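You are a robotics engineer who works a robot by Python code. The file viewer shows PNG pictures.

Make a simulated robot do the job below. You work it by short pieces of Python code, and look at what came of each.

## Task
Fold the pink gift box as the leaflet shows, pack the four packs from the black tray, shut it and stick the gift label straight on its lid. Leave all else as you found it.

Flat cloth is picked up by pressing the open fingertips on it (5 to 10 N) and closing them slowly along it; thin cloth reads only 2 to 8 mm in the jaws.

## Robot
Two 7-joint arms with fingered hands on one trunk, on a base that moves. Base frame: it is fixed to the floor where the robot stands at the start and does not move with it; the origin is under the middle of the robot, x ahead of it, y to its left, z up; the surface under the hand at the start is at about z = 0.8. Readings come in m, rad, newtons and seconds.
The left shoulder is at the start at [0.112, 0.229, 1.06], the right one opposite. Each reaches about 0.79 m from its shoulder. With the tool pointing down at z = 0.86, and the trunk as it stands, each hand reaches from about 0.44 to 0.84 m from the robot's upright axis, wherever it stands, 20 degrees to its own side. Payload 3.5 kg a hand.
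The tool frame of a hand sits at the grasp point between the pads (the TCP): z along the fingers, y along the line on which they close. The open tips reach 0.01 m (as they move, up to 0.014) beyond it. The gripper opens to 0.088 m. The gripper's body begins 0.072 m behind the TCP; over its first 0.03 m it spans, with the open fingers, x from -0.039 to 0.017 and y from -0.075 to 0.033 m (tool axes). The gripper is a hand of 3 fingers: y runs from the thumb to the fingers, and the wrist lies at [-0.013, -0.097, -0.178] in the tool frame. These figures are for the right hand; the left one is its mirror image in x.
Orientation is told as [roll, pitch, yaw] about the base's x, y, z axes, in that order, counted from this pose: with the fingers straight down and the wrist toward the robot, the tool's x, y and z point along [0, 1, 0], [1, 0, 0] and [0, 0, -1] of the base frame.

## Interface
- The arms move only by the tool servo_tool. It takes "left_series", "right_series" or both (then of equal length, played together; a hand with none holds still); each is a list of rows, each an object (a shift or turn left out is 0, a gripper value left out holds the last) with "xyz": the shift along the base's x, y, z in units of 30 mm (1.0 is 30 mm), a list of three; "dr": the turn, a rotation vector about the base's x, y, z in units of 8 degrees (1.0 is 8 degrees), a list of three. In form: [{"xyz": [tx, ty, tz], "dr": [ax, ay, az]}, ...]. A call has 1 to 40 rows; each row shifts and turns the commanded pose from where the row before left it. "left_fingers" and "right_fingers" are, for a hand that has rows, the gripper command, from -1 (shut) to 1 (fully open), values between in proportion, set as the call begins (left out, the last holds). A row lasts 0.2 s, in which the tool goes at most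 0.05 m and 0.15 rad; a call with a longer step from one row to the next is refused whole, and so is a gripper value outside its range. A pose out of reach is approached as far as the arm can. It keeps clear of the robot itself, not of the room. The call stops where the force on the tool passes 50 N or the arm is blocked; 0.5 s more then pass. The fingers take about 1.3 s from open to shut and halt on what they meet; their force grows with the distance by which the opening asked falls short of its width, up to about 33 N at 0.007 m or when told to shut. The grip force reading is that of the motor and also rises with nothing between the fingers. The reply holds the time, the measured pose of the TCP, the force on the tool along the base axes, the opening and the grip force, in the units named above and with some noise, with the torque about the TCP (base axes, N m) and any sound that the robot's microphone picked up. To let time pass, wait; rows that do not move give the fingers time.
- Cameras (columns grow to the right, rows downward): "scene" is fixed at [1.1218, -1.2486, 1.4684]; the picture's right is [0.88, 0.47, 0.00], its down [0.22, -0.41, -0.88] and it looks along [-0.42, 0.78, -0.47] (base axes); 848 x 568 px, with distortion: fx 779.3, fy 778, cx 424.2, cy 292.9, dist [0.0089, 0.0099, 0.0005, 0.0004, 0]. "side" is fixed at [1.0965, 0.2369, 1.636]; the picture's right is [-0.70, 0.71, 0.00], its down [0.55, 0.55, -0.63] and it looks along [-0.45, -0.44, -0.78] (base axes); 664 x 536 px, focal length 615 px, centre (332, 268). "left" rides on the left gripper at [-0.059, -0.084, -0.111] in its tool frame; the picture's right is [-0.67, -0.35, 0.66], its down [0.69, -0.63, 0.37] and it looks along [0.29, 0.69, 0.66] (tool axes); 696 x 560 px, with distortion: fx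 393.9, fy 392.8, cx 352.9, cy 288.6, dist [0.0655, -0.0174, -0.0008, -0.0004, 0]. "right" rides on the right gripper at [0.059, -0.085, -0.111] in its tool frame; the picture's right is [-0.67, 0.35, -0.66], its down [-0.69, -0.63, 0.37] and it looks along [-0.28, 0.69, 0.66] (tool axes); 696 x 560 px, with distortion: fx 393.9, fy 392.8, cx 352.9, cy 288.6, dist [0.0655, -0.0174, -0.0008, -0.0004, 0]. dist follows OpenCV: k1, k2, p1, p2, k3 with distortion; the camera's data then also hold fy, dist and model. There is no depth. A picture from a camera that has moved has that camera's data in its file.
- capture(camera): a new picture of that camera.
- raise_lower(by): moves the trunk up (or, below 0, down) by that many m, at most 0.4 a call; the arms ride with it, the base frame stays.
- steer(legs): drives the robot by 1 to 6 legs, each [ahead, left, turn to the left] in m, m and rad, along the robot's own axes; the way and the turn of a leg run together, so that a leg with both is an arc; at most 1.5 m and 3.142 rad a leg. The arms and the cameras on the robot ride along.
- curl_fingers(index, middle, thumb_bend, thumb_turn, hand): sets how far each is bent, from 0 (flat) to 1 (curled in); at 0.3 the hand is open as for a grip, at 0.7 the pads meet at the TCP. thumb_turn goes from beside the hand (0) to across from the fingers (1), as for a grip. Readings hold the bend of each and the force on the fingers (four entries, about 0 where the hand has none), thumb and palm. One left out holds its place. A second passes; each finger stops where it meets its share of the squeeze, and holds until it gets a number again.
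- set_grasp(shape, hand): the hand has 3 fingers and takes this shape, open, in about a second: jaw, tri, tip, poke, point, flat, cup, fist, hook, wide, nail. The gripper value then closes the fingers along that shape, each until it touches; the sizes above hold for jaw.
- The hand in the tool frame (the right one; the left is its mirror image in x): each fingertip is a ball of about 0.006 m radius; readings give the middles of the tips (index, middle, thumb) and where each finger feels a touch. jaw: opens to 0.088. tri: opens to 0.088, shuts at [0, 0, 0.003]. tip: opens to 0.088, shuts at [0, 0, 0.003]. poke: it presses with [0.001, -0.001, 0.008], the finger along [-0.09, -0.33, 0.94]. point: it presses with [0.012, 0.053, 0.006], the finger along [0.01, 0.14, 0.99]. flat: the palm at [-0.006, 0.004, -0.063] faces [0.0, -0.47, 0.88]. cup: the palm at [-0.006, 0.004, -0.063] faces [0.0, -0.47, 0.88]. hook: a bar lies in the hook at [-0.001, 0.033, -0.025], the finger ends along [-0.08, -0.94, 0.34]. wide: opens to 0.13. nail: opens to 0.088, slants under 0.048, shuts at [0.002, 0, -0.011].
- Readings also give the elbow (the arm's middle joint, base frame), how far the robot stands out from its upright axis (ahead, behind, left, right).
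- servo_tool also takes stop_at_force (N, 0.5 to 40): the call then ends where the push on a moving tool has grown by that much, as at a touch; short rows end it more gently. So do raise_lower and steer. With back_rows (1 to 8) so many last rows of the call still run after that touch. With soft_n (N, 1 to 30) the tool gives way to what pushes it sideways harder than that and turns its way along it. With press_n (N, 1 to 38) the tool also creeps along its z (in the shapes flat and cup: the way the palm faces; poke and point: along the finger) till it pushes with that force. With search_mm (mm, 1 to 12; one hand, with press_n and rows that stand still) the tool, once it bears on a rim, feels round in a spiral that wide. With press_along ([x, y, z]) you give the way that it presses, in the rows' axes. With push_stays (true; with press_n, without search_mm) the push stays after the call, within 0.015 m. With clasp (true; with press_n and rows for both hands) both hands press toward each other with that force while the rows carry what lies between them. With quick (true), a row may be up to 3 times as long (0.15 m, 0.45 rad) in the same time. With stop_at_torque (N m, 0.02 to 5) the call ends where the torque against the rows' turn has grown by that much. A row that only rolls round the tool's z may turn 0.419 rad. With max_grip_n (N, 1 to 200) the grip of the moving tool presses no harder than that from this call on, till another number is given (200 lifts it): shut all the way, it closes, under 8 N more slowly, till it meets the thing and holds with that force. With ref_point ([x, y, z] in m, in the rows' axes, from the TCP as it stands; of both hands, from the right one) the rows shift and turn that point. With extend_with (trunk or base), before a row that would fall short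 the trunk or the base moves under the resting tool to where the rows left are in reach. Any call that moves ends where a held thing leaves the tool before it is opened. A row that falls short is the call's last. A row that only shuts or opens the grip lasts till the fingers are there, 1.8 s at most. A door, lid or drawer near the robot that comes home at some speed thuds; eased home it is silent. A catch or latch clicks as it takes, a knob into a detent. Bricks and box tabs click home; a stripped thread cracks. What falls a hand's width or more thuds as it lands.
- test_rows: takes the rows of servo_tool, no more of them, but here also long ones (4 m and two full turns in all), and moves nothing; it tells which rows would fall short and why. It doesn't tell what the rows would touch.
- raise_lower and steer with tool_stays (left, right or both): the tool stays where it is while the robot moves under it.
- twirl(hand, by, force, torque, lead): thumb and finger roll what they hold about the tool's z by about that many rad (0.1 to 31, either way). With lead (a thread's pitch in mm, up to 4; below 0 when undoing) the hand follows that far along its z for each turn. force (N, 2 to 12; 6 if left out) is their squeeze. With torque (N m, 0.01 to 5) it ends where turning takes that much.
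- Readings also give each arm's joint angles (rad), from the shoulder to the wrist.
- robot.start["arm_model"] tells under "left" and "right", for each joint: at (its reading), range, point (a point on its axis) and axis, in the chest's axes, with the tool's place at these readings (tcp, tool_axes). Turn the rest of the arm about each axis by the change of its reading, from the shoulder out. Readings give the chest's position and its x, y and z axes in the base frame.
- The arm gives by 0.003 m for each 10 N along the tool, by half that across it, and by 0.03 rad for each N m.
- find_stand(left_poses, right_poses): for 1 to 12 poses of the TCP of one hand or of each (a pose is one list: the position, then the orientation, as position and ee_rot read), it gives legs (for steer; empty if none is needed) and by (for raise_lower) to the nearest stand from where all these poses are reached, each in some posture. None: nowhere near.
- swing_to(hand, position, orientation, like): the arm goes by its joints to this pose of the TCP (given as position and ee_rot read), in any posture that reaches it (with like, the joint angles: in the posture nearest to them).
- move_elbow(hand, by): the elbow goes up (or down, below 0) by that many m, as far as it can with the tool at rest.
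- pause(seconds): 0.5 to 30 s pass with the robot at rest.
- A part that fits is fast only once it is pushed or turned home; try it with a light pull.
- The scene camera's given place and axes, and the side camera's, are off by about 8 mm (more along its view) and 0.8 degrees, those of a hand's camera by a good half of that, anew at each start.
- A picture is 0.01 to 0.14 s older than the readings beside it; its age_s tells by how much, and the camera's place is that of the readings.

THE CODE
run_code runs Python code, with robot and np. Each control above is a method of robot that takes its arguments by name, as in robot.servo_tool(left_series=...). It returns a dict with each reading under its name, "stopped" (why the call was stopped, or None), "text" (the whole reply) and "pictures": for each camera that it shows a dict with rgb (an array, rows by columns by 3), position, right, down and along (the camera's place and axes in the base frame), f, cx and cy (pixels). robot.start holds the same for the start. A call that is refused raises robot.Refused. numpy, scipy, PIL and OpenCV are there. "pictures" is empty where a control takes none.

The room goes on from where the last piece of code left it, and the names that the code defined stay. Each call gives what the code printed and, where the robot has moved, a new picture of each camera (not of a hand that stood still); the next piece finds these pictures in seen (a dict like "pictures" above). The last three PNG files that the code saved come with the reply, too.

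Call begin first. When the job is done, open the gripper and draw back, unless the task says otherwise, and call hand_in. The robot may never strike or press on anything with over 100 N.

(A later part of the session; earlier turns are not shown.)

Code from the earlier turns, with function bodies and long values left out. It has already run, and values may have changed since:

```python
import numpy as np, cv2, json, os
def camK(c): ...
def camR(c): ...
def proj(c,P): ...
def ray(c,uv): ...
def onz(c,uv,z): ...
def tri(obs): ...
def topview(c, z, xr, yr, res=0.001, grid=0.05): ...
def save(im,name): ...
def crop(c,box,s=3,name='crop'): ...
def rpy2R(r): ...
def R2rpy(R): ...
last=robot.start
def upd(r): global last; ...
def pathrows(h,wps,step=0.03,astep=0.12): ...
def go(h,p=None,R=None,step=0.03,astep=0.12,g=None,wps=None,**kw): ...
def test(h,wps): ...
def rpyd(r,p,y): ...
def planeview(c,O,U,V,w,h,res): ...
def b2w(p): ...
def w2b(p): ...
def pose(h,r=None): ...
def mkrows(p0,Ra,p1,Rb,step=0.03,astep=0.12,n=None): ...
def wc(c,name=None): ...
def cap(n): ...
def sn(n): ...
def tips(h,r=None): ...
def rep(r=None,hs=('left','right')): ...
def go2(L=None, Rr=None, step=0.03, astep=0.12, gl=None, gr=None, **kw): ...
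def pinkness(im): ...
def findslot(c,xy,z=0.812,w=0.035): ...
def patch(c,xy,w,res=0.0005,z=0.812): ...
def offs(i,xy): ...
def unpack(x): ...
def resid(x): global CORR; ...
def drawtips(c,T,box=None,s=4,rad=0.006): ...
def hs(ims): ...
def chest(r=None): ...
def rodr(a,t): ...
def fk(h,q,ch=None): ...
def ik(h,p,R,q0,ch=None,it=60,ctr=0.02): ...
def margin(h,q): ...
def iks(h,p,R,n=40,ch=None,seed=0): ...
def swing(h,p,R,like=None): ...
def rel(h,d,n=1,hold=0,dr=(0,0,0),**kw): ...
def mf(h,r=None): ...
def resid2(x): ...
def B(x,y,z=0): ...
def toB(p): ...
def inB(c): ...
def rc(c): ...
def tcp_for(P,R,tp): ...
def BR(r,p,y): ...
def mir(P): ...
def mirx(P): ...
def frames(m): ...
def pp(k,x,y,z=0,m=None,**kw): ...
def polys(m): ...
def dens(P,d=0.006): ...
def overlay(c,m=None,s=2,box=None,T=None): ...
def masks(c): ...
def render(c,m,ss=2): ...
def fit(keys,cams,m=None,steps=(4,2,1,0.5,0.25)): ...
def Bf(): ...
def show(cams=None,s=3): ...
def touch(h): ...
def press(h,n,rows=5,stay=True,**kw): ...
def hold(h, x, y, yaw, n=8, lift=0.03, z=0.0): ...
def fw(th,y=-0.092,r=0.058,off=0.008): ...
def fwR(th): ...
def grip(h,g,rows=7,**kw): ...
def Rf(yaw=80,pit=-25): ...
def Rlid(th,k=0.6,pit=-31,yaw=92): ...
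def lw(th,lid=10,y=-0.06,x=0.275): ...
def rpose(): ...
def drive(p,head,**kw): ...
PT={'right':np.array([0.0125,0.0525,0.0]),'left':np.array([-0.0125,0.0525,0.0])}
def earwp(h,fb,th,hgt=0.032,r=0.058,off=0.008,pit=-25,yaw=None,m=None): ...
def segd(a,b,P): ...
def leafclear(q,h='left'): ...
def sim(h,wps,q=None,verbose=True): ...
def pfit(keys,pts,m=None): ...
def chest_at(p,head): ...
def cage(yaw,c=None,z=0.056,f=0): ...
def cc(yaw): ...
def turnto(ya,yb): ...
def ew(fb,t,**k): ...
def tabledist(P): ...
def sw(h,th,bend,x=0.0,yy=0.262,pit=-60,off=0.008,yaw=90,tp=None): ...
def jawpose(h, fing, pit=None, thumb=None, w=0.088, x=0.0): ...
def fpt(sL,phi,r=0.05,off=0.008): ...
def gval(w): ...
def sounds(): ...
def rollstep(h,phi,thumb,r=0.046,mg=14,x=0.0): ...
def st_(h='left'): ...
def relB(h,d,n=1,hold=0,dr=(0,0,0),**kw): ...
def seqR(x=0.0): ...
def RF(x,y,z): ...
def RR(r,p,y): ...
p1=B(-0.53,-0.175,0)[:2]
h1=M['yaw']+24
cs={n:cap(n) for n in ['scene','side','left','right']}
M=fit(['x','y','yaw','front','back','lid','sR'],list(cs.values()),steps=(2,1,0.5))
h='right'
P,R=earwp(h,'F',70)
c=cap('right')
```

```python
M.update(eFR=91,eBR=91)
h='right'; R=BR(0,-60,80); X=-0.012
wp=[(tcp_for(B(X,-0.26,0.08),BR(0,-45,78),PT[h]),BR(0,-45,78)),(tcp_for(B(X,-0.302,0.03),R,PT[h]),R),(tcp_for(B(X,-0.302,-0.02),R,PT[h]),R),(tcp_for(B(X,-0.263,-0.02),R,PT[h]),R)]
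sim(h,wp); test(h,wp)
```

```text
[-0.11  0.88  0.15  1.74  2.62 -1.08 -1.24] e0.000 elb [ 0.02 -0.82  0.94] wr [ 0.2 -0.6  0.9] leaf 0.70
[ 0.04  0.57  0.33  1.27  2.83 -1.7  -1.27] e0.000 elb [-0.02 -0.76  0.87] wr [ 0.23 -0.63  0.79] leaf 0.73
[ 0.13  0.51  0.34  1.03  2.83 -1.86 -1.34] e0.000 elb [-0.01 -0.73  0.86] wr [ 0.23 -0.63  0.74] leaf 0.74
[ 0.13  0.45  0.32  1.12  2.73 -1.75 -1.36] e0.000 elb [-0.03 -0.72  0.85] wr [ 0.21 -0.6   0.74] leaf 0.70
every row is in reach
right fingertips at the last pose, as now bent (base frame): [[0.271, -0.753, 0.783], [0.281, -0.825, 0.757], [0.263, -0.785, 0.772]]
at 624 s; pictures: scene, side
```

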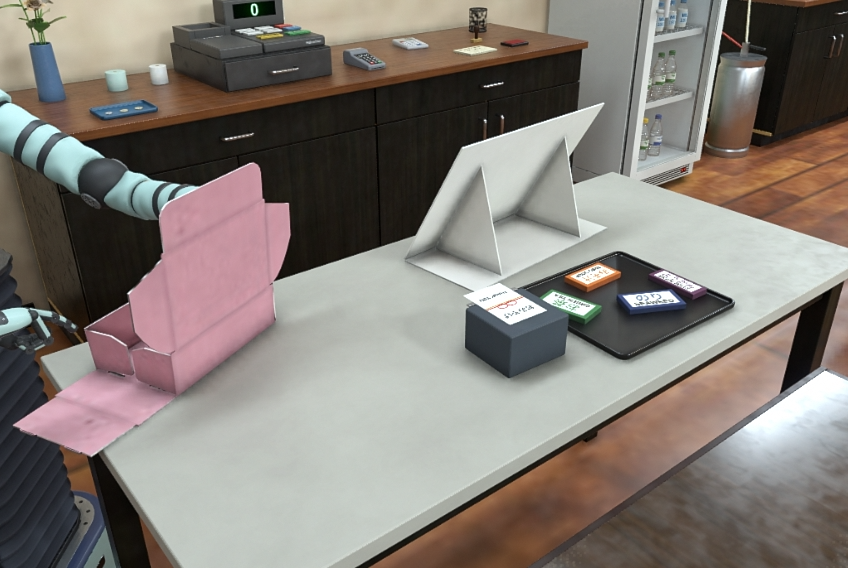

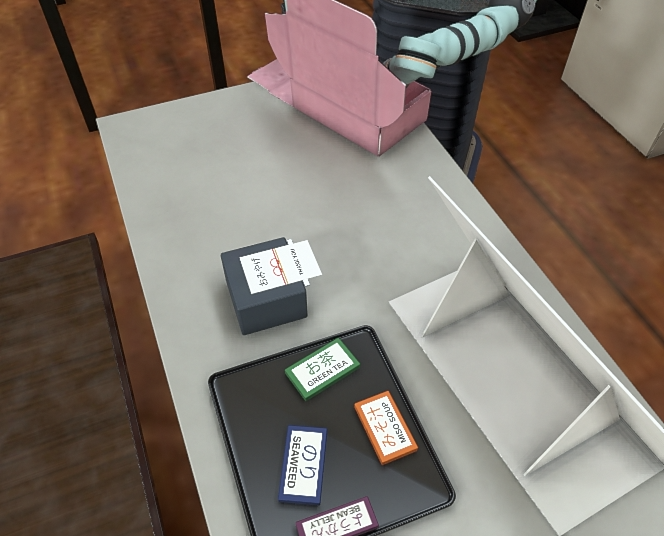

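```python
go(h,wps=wp[:3]); print(last['stopped'],toB(tips(h))[0],mf(h).round(1))
go(h,*wp[3],step=0.01); print(last['stopped'],toB(tips(h))[0],mf(h).round(1),last['right_finger forces'],mf('left').round(1))
```

```text
None [-0.01   -0.298  -0.0198] [ 0.  -0.7 -0.5]
None [-0.0138 -0.2661 -0.0199] [ 0.8 -0.2 -0.2] [0.0, 0.0, 0.0, 0.0, 0.0, 0.0] [-1.2  1.  16. ]
at 630 s; pictures: scene, right, side
```

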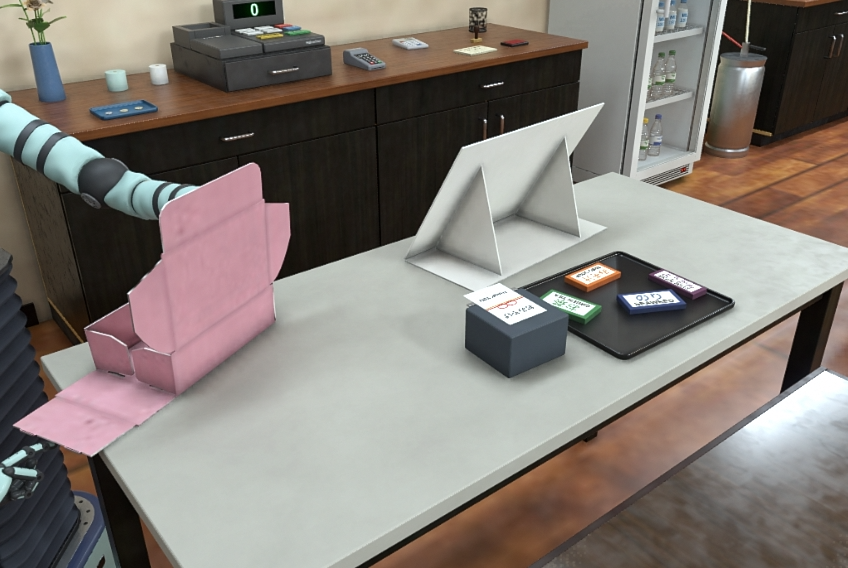

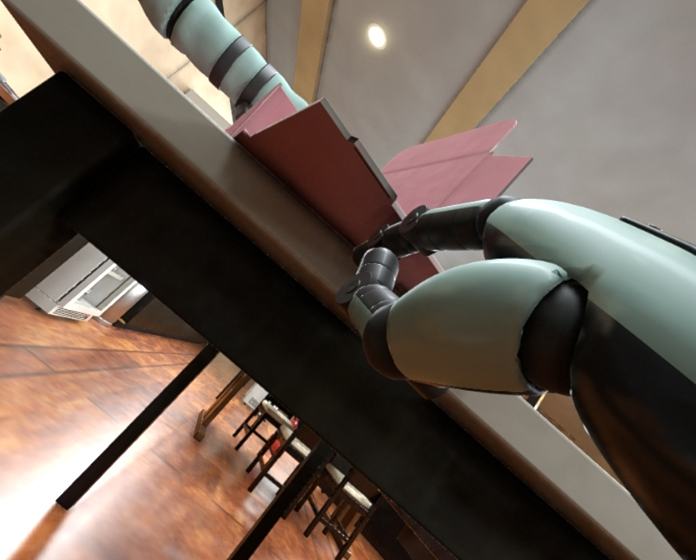

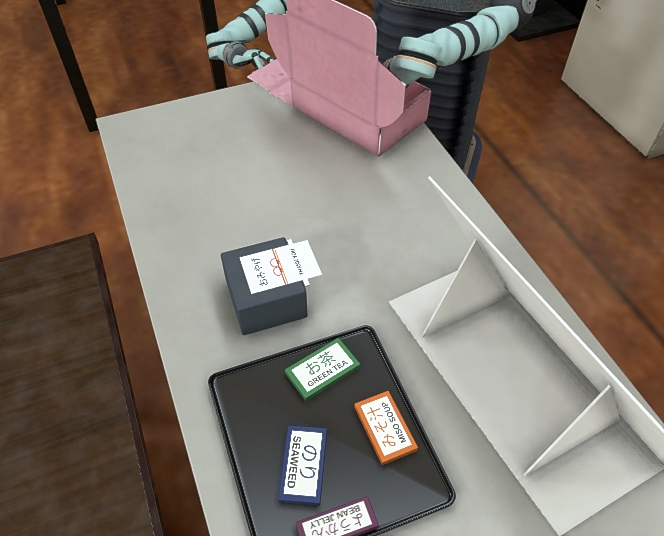

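```python
wp=[sw(h,0,(0,0),X,0.26,-60,yaw=80),sw(h,10,(3,3),X,0.259,-60,yaw=80),sw(h,20,(5,5),X,0.259,-60,yaw=82),sw(h,32,(8,8),X,0.259,-58,yaw=84),sw(h,45,(12,10),X,0.259,-55,yaw=86),sw(h,60,(12,10),0,0.259,-50,yaw=88)]
go(h,wps=wp,step=0.01); print(last['stopped'],toB(tips(h))[0],mf(h).round(1),last['right_finger forces'],mf('left').round(1))
M=fit(['sR','tR','rR'],[cap('scene'),cap('right')],m={**M,'sR':60,'tR':12,'rR':10},steps=(2,1))
save(hs([overlay(cap('scene'),s=2.5),overlay(cap('right'),s=1.3)]),'a')
```

```text
None [ 0.001  -0.1771  0.1229] [-0.5 -0.6 -0.5] [0.8, 0.1, 0.0, 0.0, 0.0, 0.0] [-1.2  1.3 15.2]
cost 786 {'sR': 60.0, 'tR': 9.0, 'rR': 10.0}
at 638 s; pictures: scene, right, side, a.png
```

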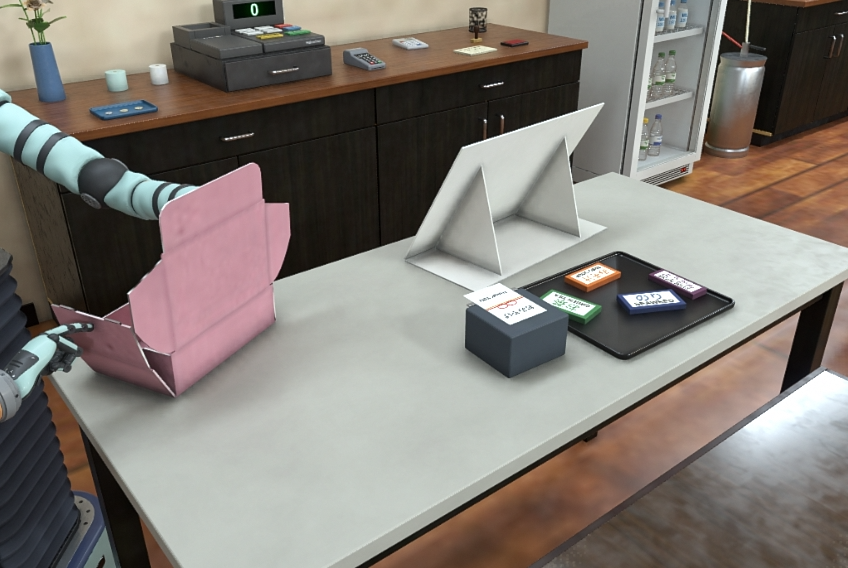

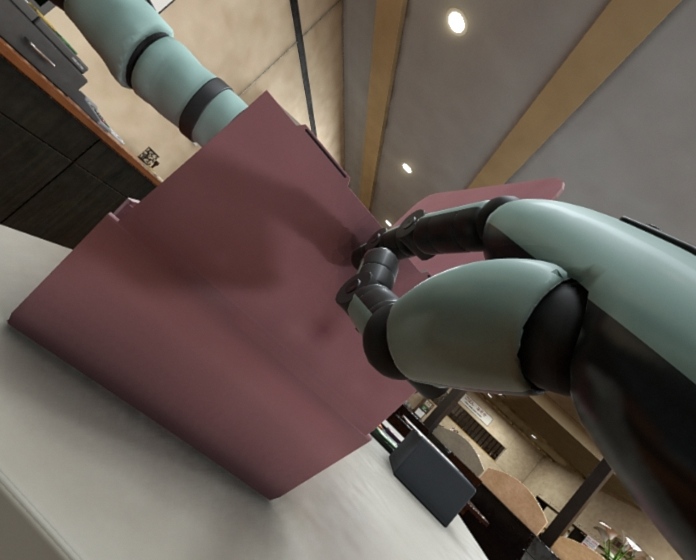

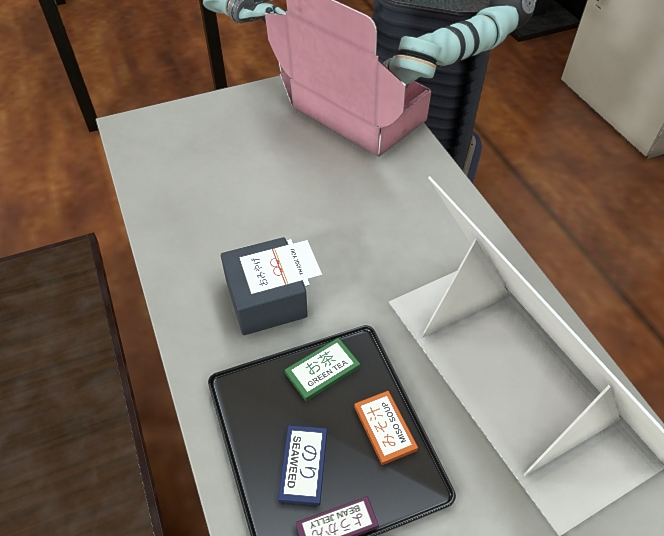

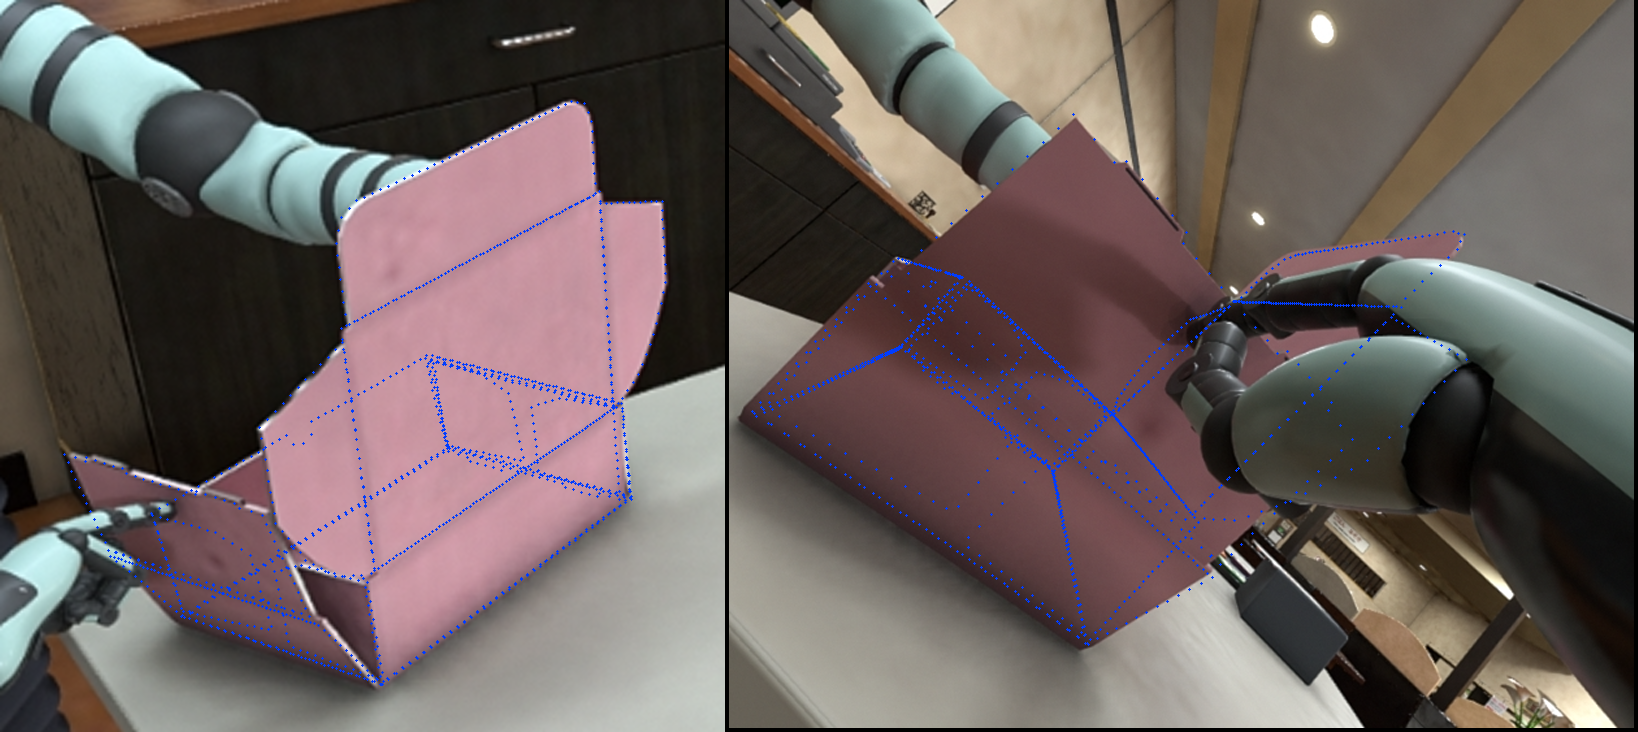

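```python
for th,b,pit in [(75,(12,10),-46),(87,(12,10),-42),(89,(20,18),-35),(90,(30,27),-25)]:
    go(h,*sw(h,th,b,0,0.259,pit),step=0.008); print(th,b,last['stopped'],toB(tips(h))[0],mf(h).round(1),last['right_finger forces'],mf('left').round(1))
    if np.linalg.norm(mf(h))>8: break
M=fit(['sR','tR','rR'],[cap('scene'),cap('right')],m={**M,'sR':90,'tR':30,'rR':27},steps=(2,1))
save(hs([overlay(cap('scene'),s=2.5),overlay(cap('left'),s=1.3)]),'a')
```

```text
75 (12, 10) None [ 0.0014 -0.1431  0.1363] [-0.3 -0.7 -0.3] [0.8, 0.1, 0.0, 0.0, 0.0, 0.1] [-1.5  1.5 14.6]
87 (12, 10) None [ 0.001  -0.1122  0.1344] [-0.1 -1.7  0.5] [1.2, 0.1, 0.0, 0.1, 0.0, 0.1] [-1.8  1.3 15.1]
89 (20, 18) None [ 0.0001 -0.0909  0.1277] [ 1.5 -1.5  1.4] [1.6, 0.1, 0.0, 0.0, 0.0, 0.1] [-1.8  2.1 14.9]
90 (30, 27) None [ 0.0031 -0.0763  0.1154] [-0.1 -2.4  1.3] [2.0, 0.0, 0.1, 0.0, 0.0, 0.1] [-1.2  0.4 15.4]
cost 2245 {'sR': 87.0, 'tR': 30.0, 'rR': 27.0}
at 646 s; pictures: scene, right, side, a.png
```

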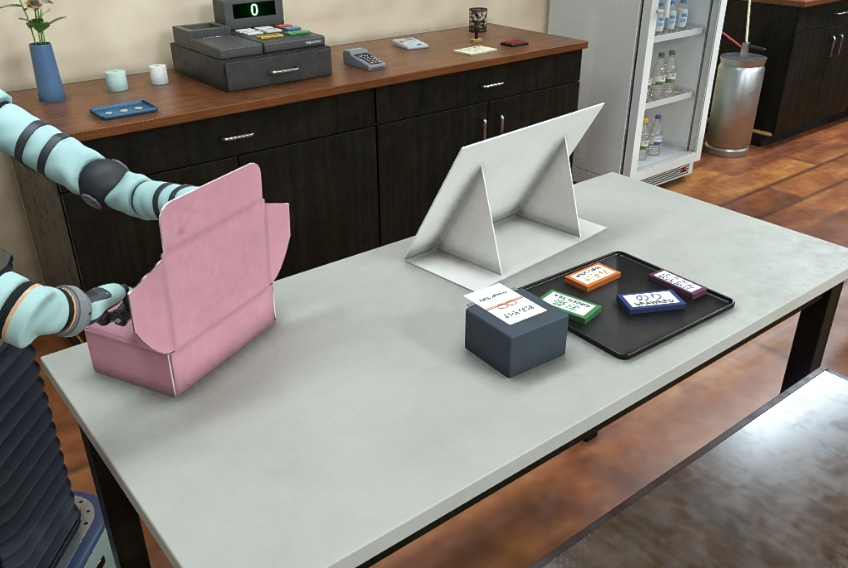

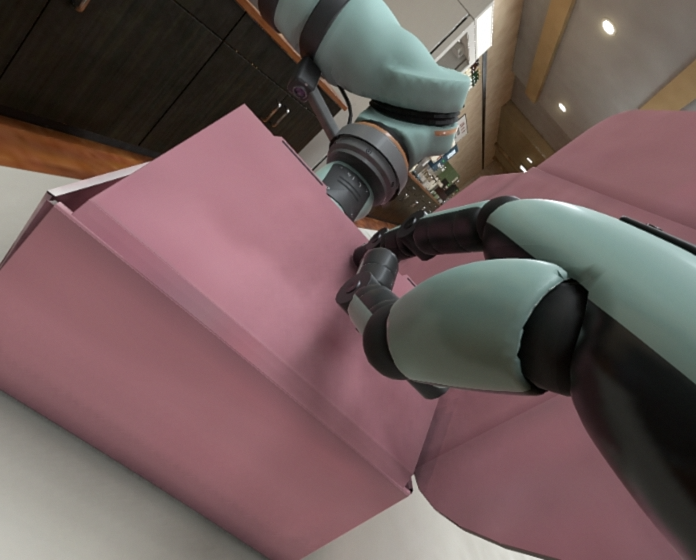

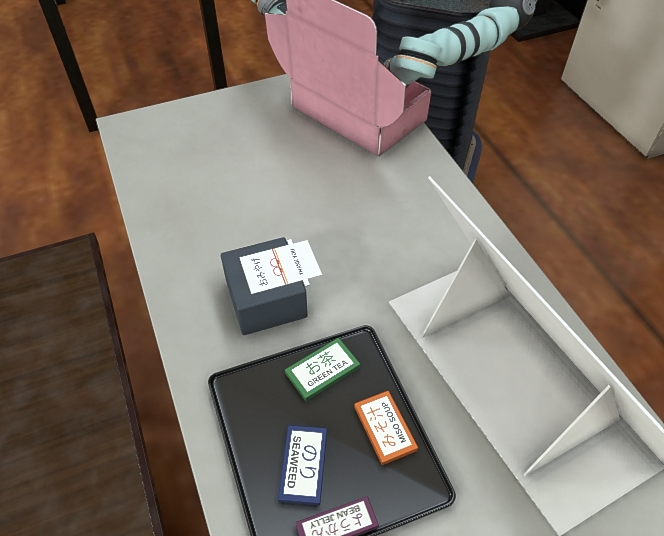

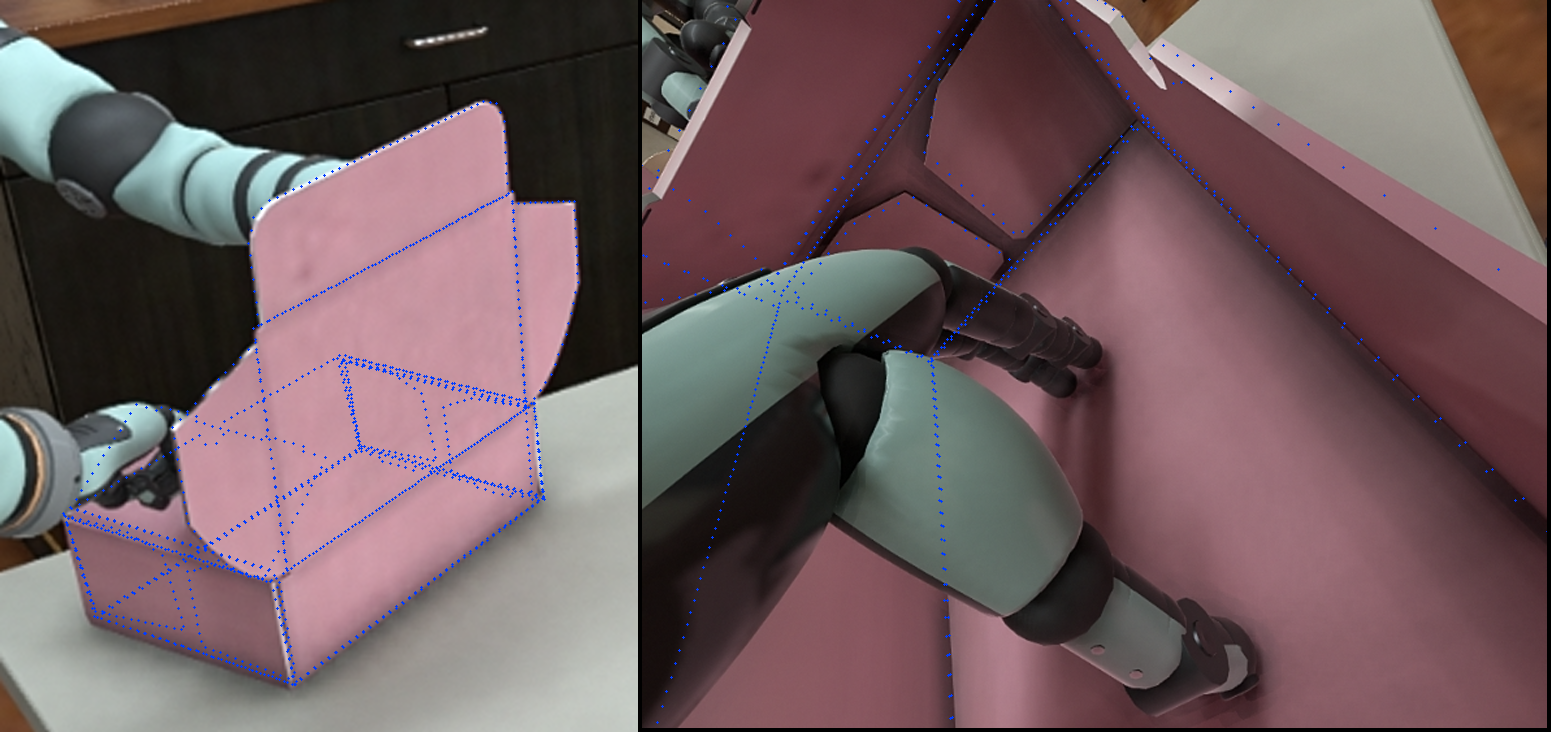

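```python
for th,b,pit in [(90,(42,30),-15),(90,(52,36),-8),(90,(58,42),-5)]:
    go(h,*sw(h,th,b,0,0.259,pit),step=0.006); print(th,b,last['stopped'],toB(tips(h))[0],mf(h).round(1),last['right_finger forces'],mf('left').round(1))
    if np.linalg.norm(mf(h))>8: break
go(h,wps=[sw(h,90,(42,30),0,0.259,-12),sw(h,86,(30,27),0,0.259,-22),sw(h,75,(25,20),0,0.259,-30),sw(h,60,(20,15),0,0.259,-35),sw(h,42,(18,15),0,0.259,-38)],step=0.012)
M=fit(['sR','tR','rR'],[cap('scene'),cap('right')],m={**M,'sR':62,'tR':25,'rR':15},steps=(4,2,1))
save(hs([overlay(cap('scene'),s=2.5),overlay(cap('right'),s=1.3)]),'a'); print(toB(tips(h)))
```

```text
90 (42, 30) None [ 0.0017 -0.0683  0.1033] [-0.1  0.8  1. ] [1.6, 0.0, 0.0, 0.0, 0.1, 0.0] [-2.2  0.6 16.4]
90 (52, 36) None [ 0.0003 -0.0581  0.0863] [ 0.7 -1.1  1.8] [1.9, 0.0, 0.1, 0.0, 0.1, 0.0] [-2.   2.1 14.2]
90 (58, 42) None [ 0.0001 -0.0586  0.0751] [ 0.4 -0.3  1.5] [1.7, 0.0, 0.0, 0.0, 0.0, 0.0] [-2.1  1.3 15.1]
cost 711 {'sR': 65.0, 'tR': 38.5, 'rR': 15.0}
[[-0.0016 -0.2015  0.1044]
 [ 0.0183 -0.2781  0.1064]
 [-0.0052 -0.2369  0.1063]]
at 656 s; pictures: scene, right, side, a.png
```

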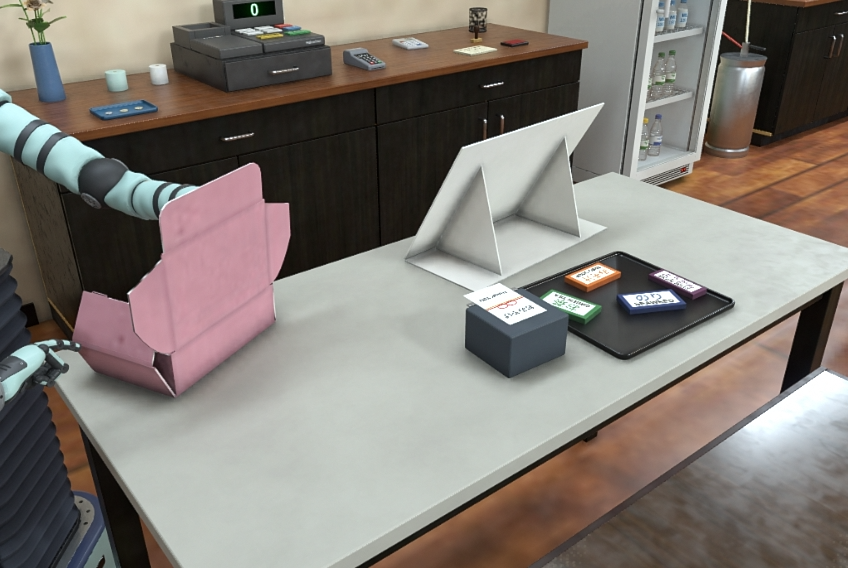

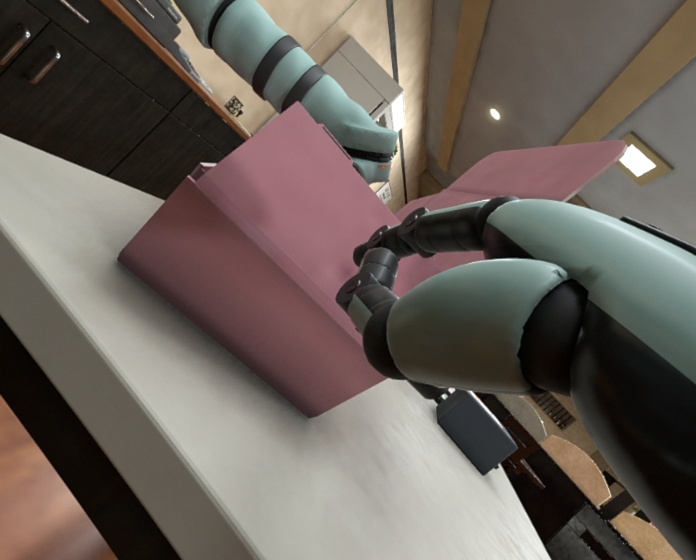

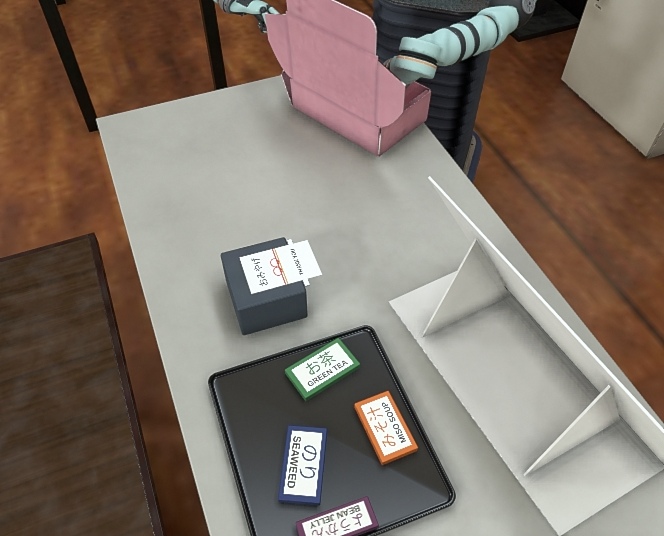

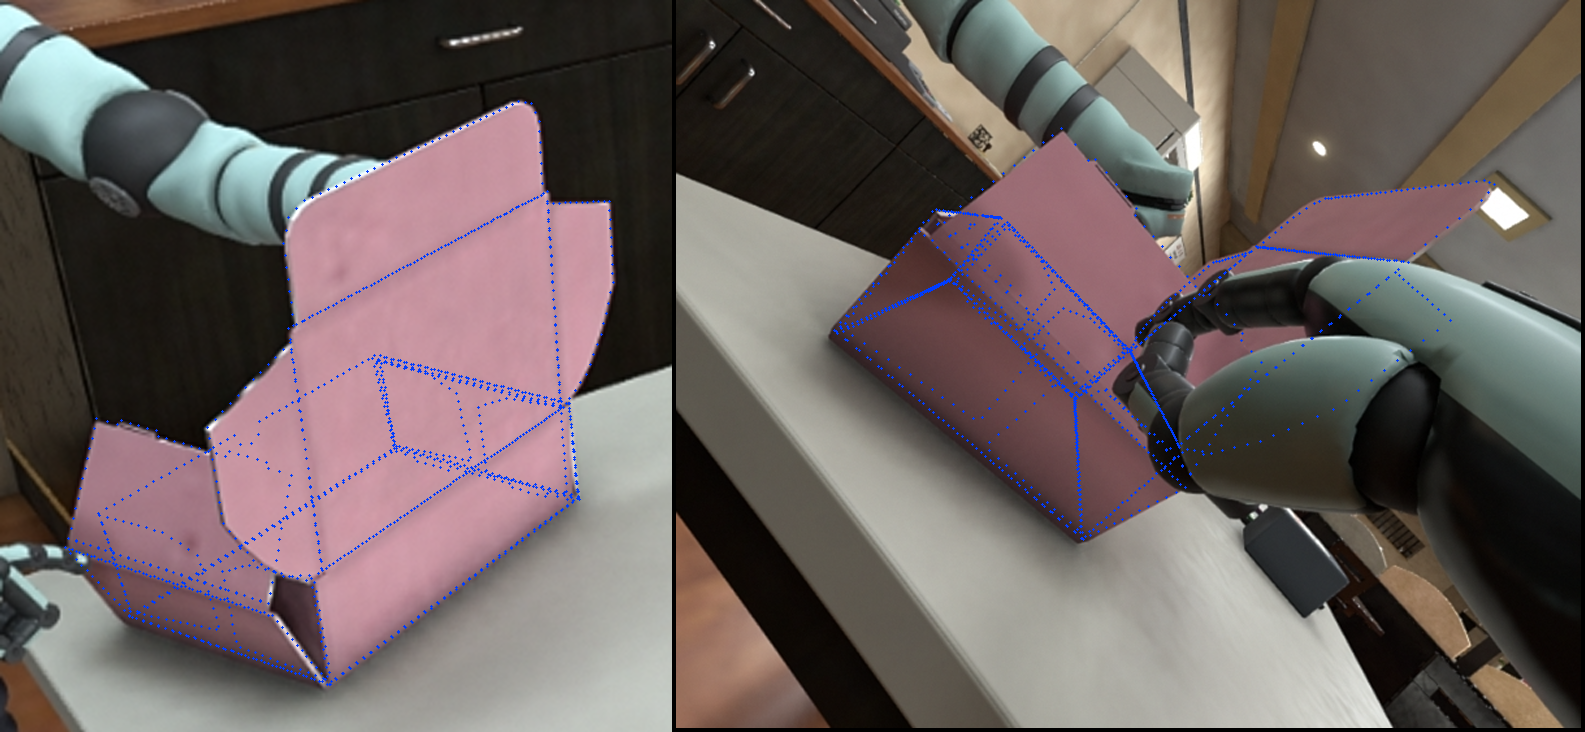

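```python
upd(robot.set_grasp(shape='jaw',hand='right')); grip(h,1,rows=3)
wp=[jawpose(h,f,pit=-34)[:2] for f in [fpt(65,53,0.046,0.02),fpt(65,53,0.046),fpt(76,55,0.046),fpt(86,58,0.046),fpt(90,66,0.046),fpt(90,80,0.046),fpt(90,92,0.046)]]
for w in wp: print(toB(w[0]+w[1]@[0,0.05,0.003]).round(3),toB(w[0]+w[1]@[0,-0.05,0.003]).round(3))
go(h,wps=wp,step=0.008); st_(h)
rollstep(h,92,(0.1315,0.04))
```

```text
[-0.    -0.148  0.123] [-0.    -0.231  0.067]
[-0.    -0.137  0.117] [-0.    -0.22   0.061]
[-0.    -0.113  0.117] [-0.    -0.196  0.061]
[-0.    -0.09   0.112] [-0.    -0.173  0.056]
[-0.    -0.078  0.103] [-0.    -0.161  0.048]
[ 0.    -0.073  0.093] [ 0.    -0.156  0.037]
[ 0.    -0.07   0.082] [-0.    -0.153  0.026]
w 0.0881 [-0.0696  0.0834] [-0.1542  0.0293] [0.3, 1.3, 0.0, 0.0, 0.0, 0.0] [-0.9 -0.4  0.8] None []
92 w 0.0627/0.0622 [-0.0712  0.0817] [-0.1318  0.0407] [1.4, 0.4, 0.0, 0.1, 2.9, 0.0] [ 1.1 -1.5  0.6] None []
at 667 s; pictures: scene, right, side
```

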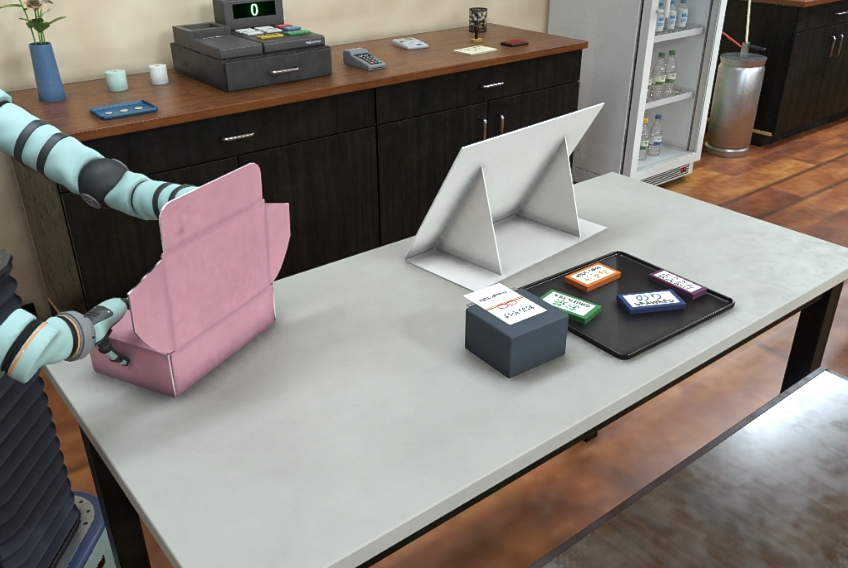

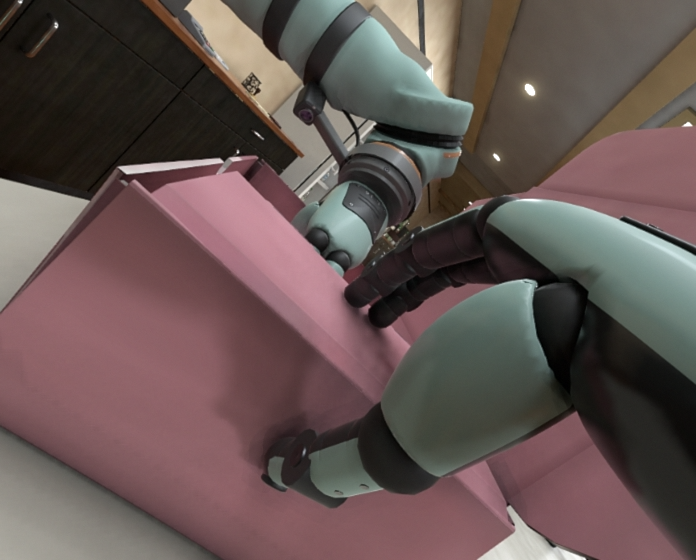

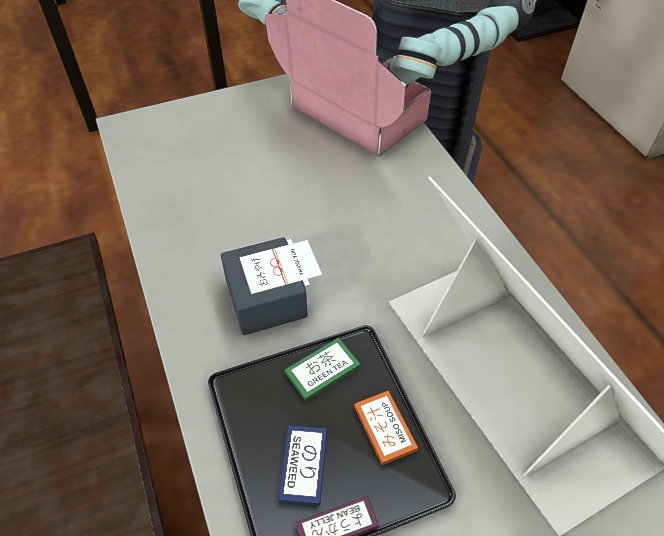

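```python
for phi,tz in [(104,0.038),(116,0.036),(128,0.034),(140,0.033),(152,0.032),(163,0.031)]:
    rollstep(h,phi,(0.1315,tz))
    if max(last['right_finger forces'])>10 or np.linalg.norm(mf(h))>8: break
save(cap('left')['rgb'],'a')
```

```text
104 w 0.0587/0.0560 [-0.0675  0.0742] [-0.1312  0.0399] [0.8, 0.6, 0.0, 0.1, 2.0, 0.0] [ 1.2 -2.3  2.8] None []
116 w 0.0537/0.0522 [-0.074   0.0623] [-0.1319  0.0379] [1.2, 0.2, 0.0, 0.0, 1.7, 0.0] [ 0.7 -1.7  2.9] None []
128 w 0.0476/0.0458 [-0.0746  0.0499] [-0.1311  0.0329] [1.1, 0.4, 0.0, 0.1, 2.8, 0.1] [ 0.8 -2.8  3.2] None []
140 w 0.0404/0.0384 [-0.0806  0.0418] [-0.1316  0.0312] [2.1, 0.7, 0.0, 0.0, 4.7, 0.0] [ 1.1 -0.5  0.8] None []
152 w 0.0324/0.0341 [-0.0853  0.0369] [-0.1318  0.0316] [1.2, 0.3, 0.0, 0.0, 2.3, 0.0] [ 1.  -3.   1.9] None []
163 w 0.0246/0.0258 [-0.0949  0.0312] [-0.1324  0.0323] [1.1, 0.7, 0.0, 0.0, 1.8, 0.0] [ 1.7 -2.   1.6] None []
at 680 s; pictures: scene, right, side, a.png
```

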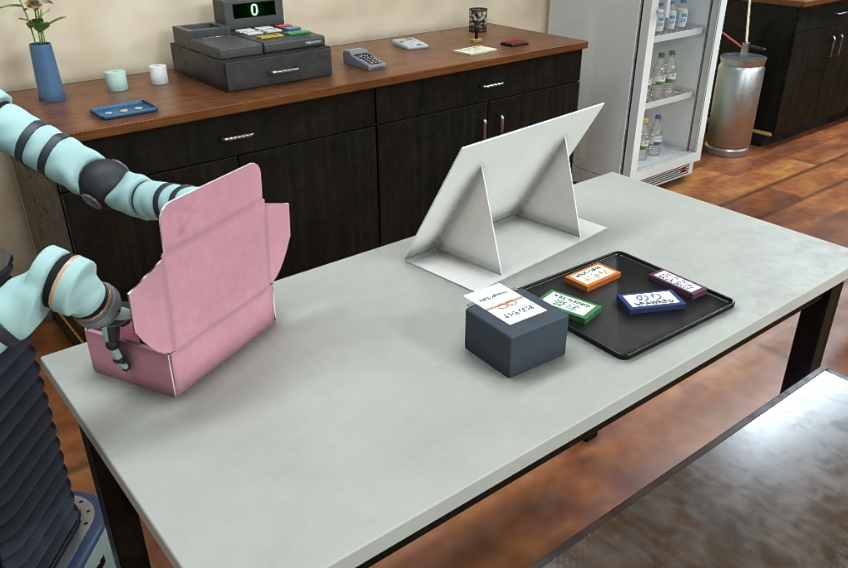

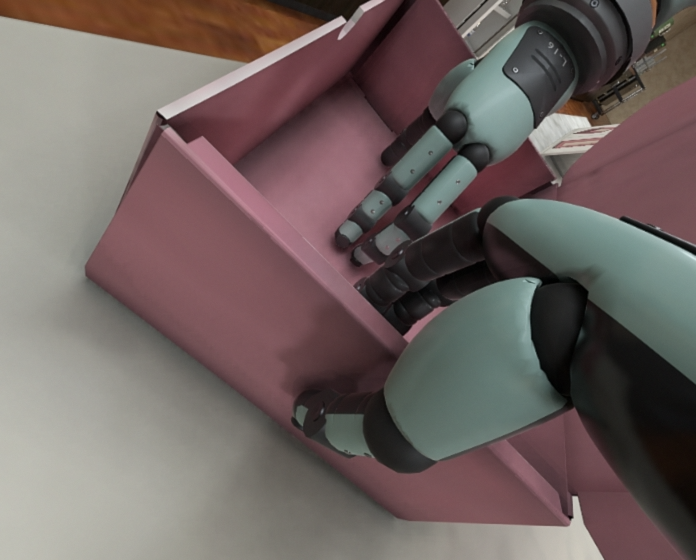

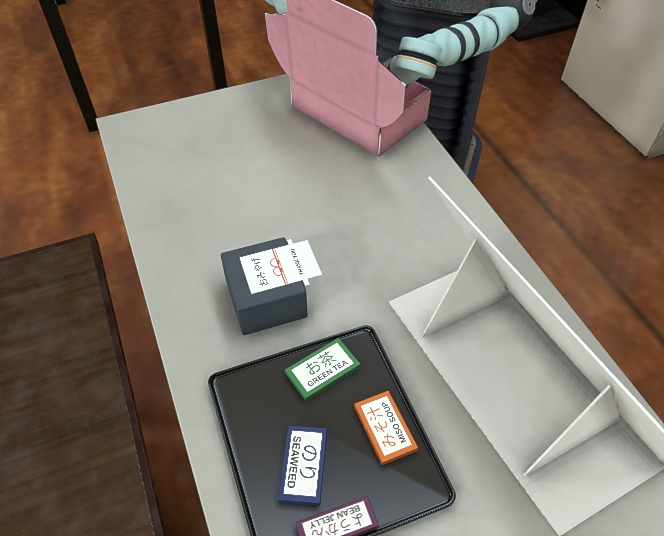

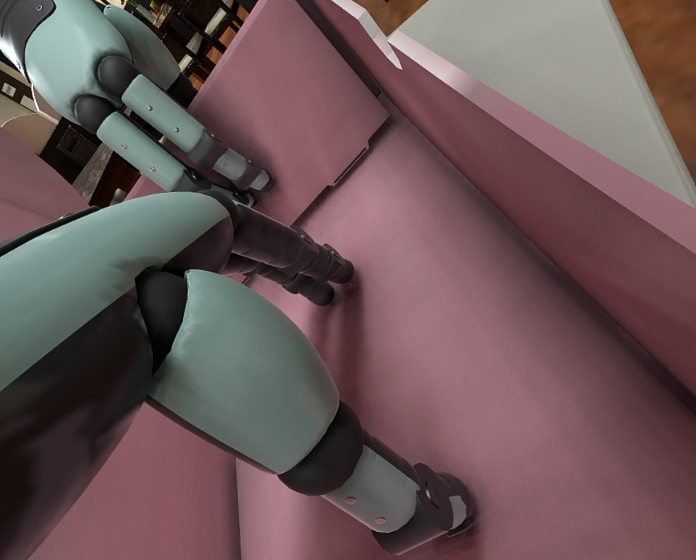

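```python
rollstep(h,174,(0.131,0.030),mg=30)
p,R,w=jawpose(h,fpt(90,181,0.046),thumb=(0.131,0.029))
go(h,p,R,step=0.004,g=-1,max_grip_n=200); st_(h)
grip(h,-1,rows=8); st_(h)
c1=cap('left')
grip(h,gval(0.035),rows=8); st_(h)
c2=cap('left'); save(hs([crop(c1,(240,60,440,260),3.5,None),crop(c2,(240,60,440,260),3.5,None)]),'a')
```

```text
174 w 0.0158/0.0186 [-0.0997  0.0298] [-0.1302  0.0315] [10.9, 5.4, 0.0, 0.0, 15.5, 0.0] [0.9 0.1 3.8] None []
w 0.0149 [-0.1106  0.0286] [-0.1272  0.0297] [18.4, 8.0, 0.0, 0.1, 25.8, 0.1] [ 0.4 -0.1  4.2] None []
w 0.0102 [-0.1115  0.0283] [-0.1282  0.0294] [16.3, 9.1, 0.0, 0.1, 27.4, 0.0] [-2.8 -1.8  4.2] None []
w 0.0356 [-0.0978  0.0252] [-0.1456  0.0305] [0.1, 0.0, 0.1, 0.0, 0.0, 0.0] [ 0.3 -0.   0.6] None ['heard: click, click']
at 690 s; pictures: scene, right, side, a.png
```

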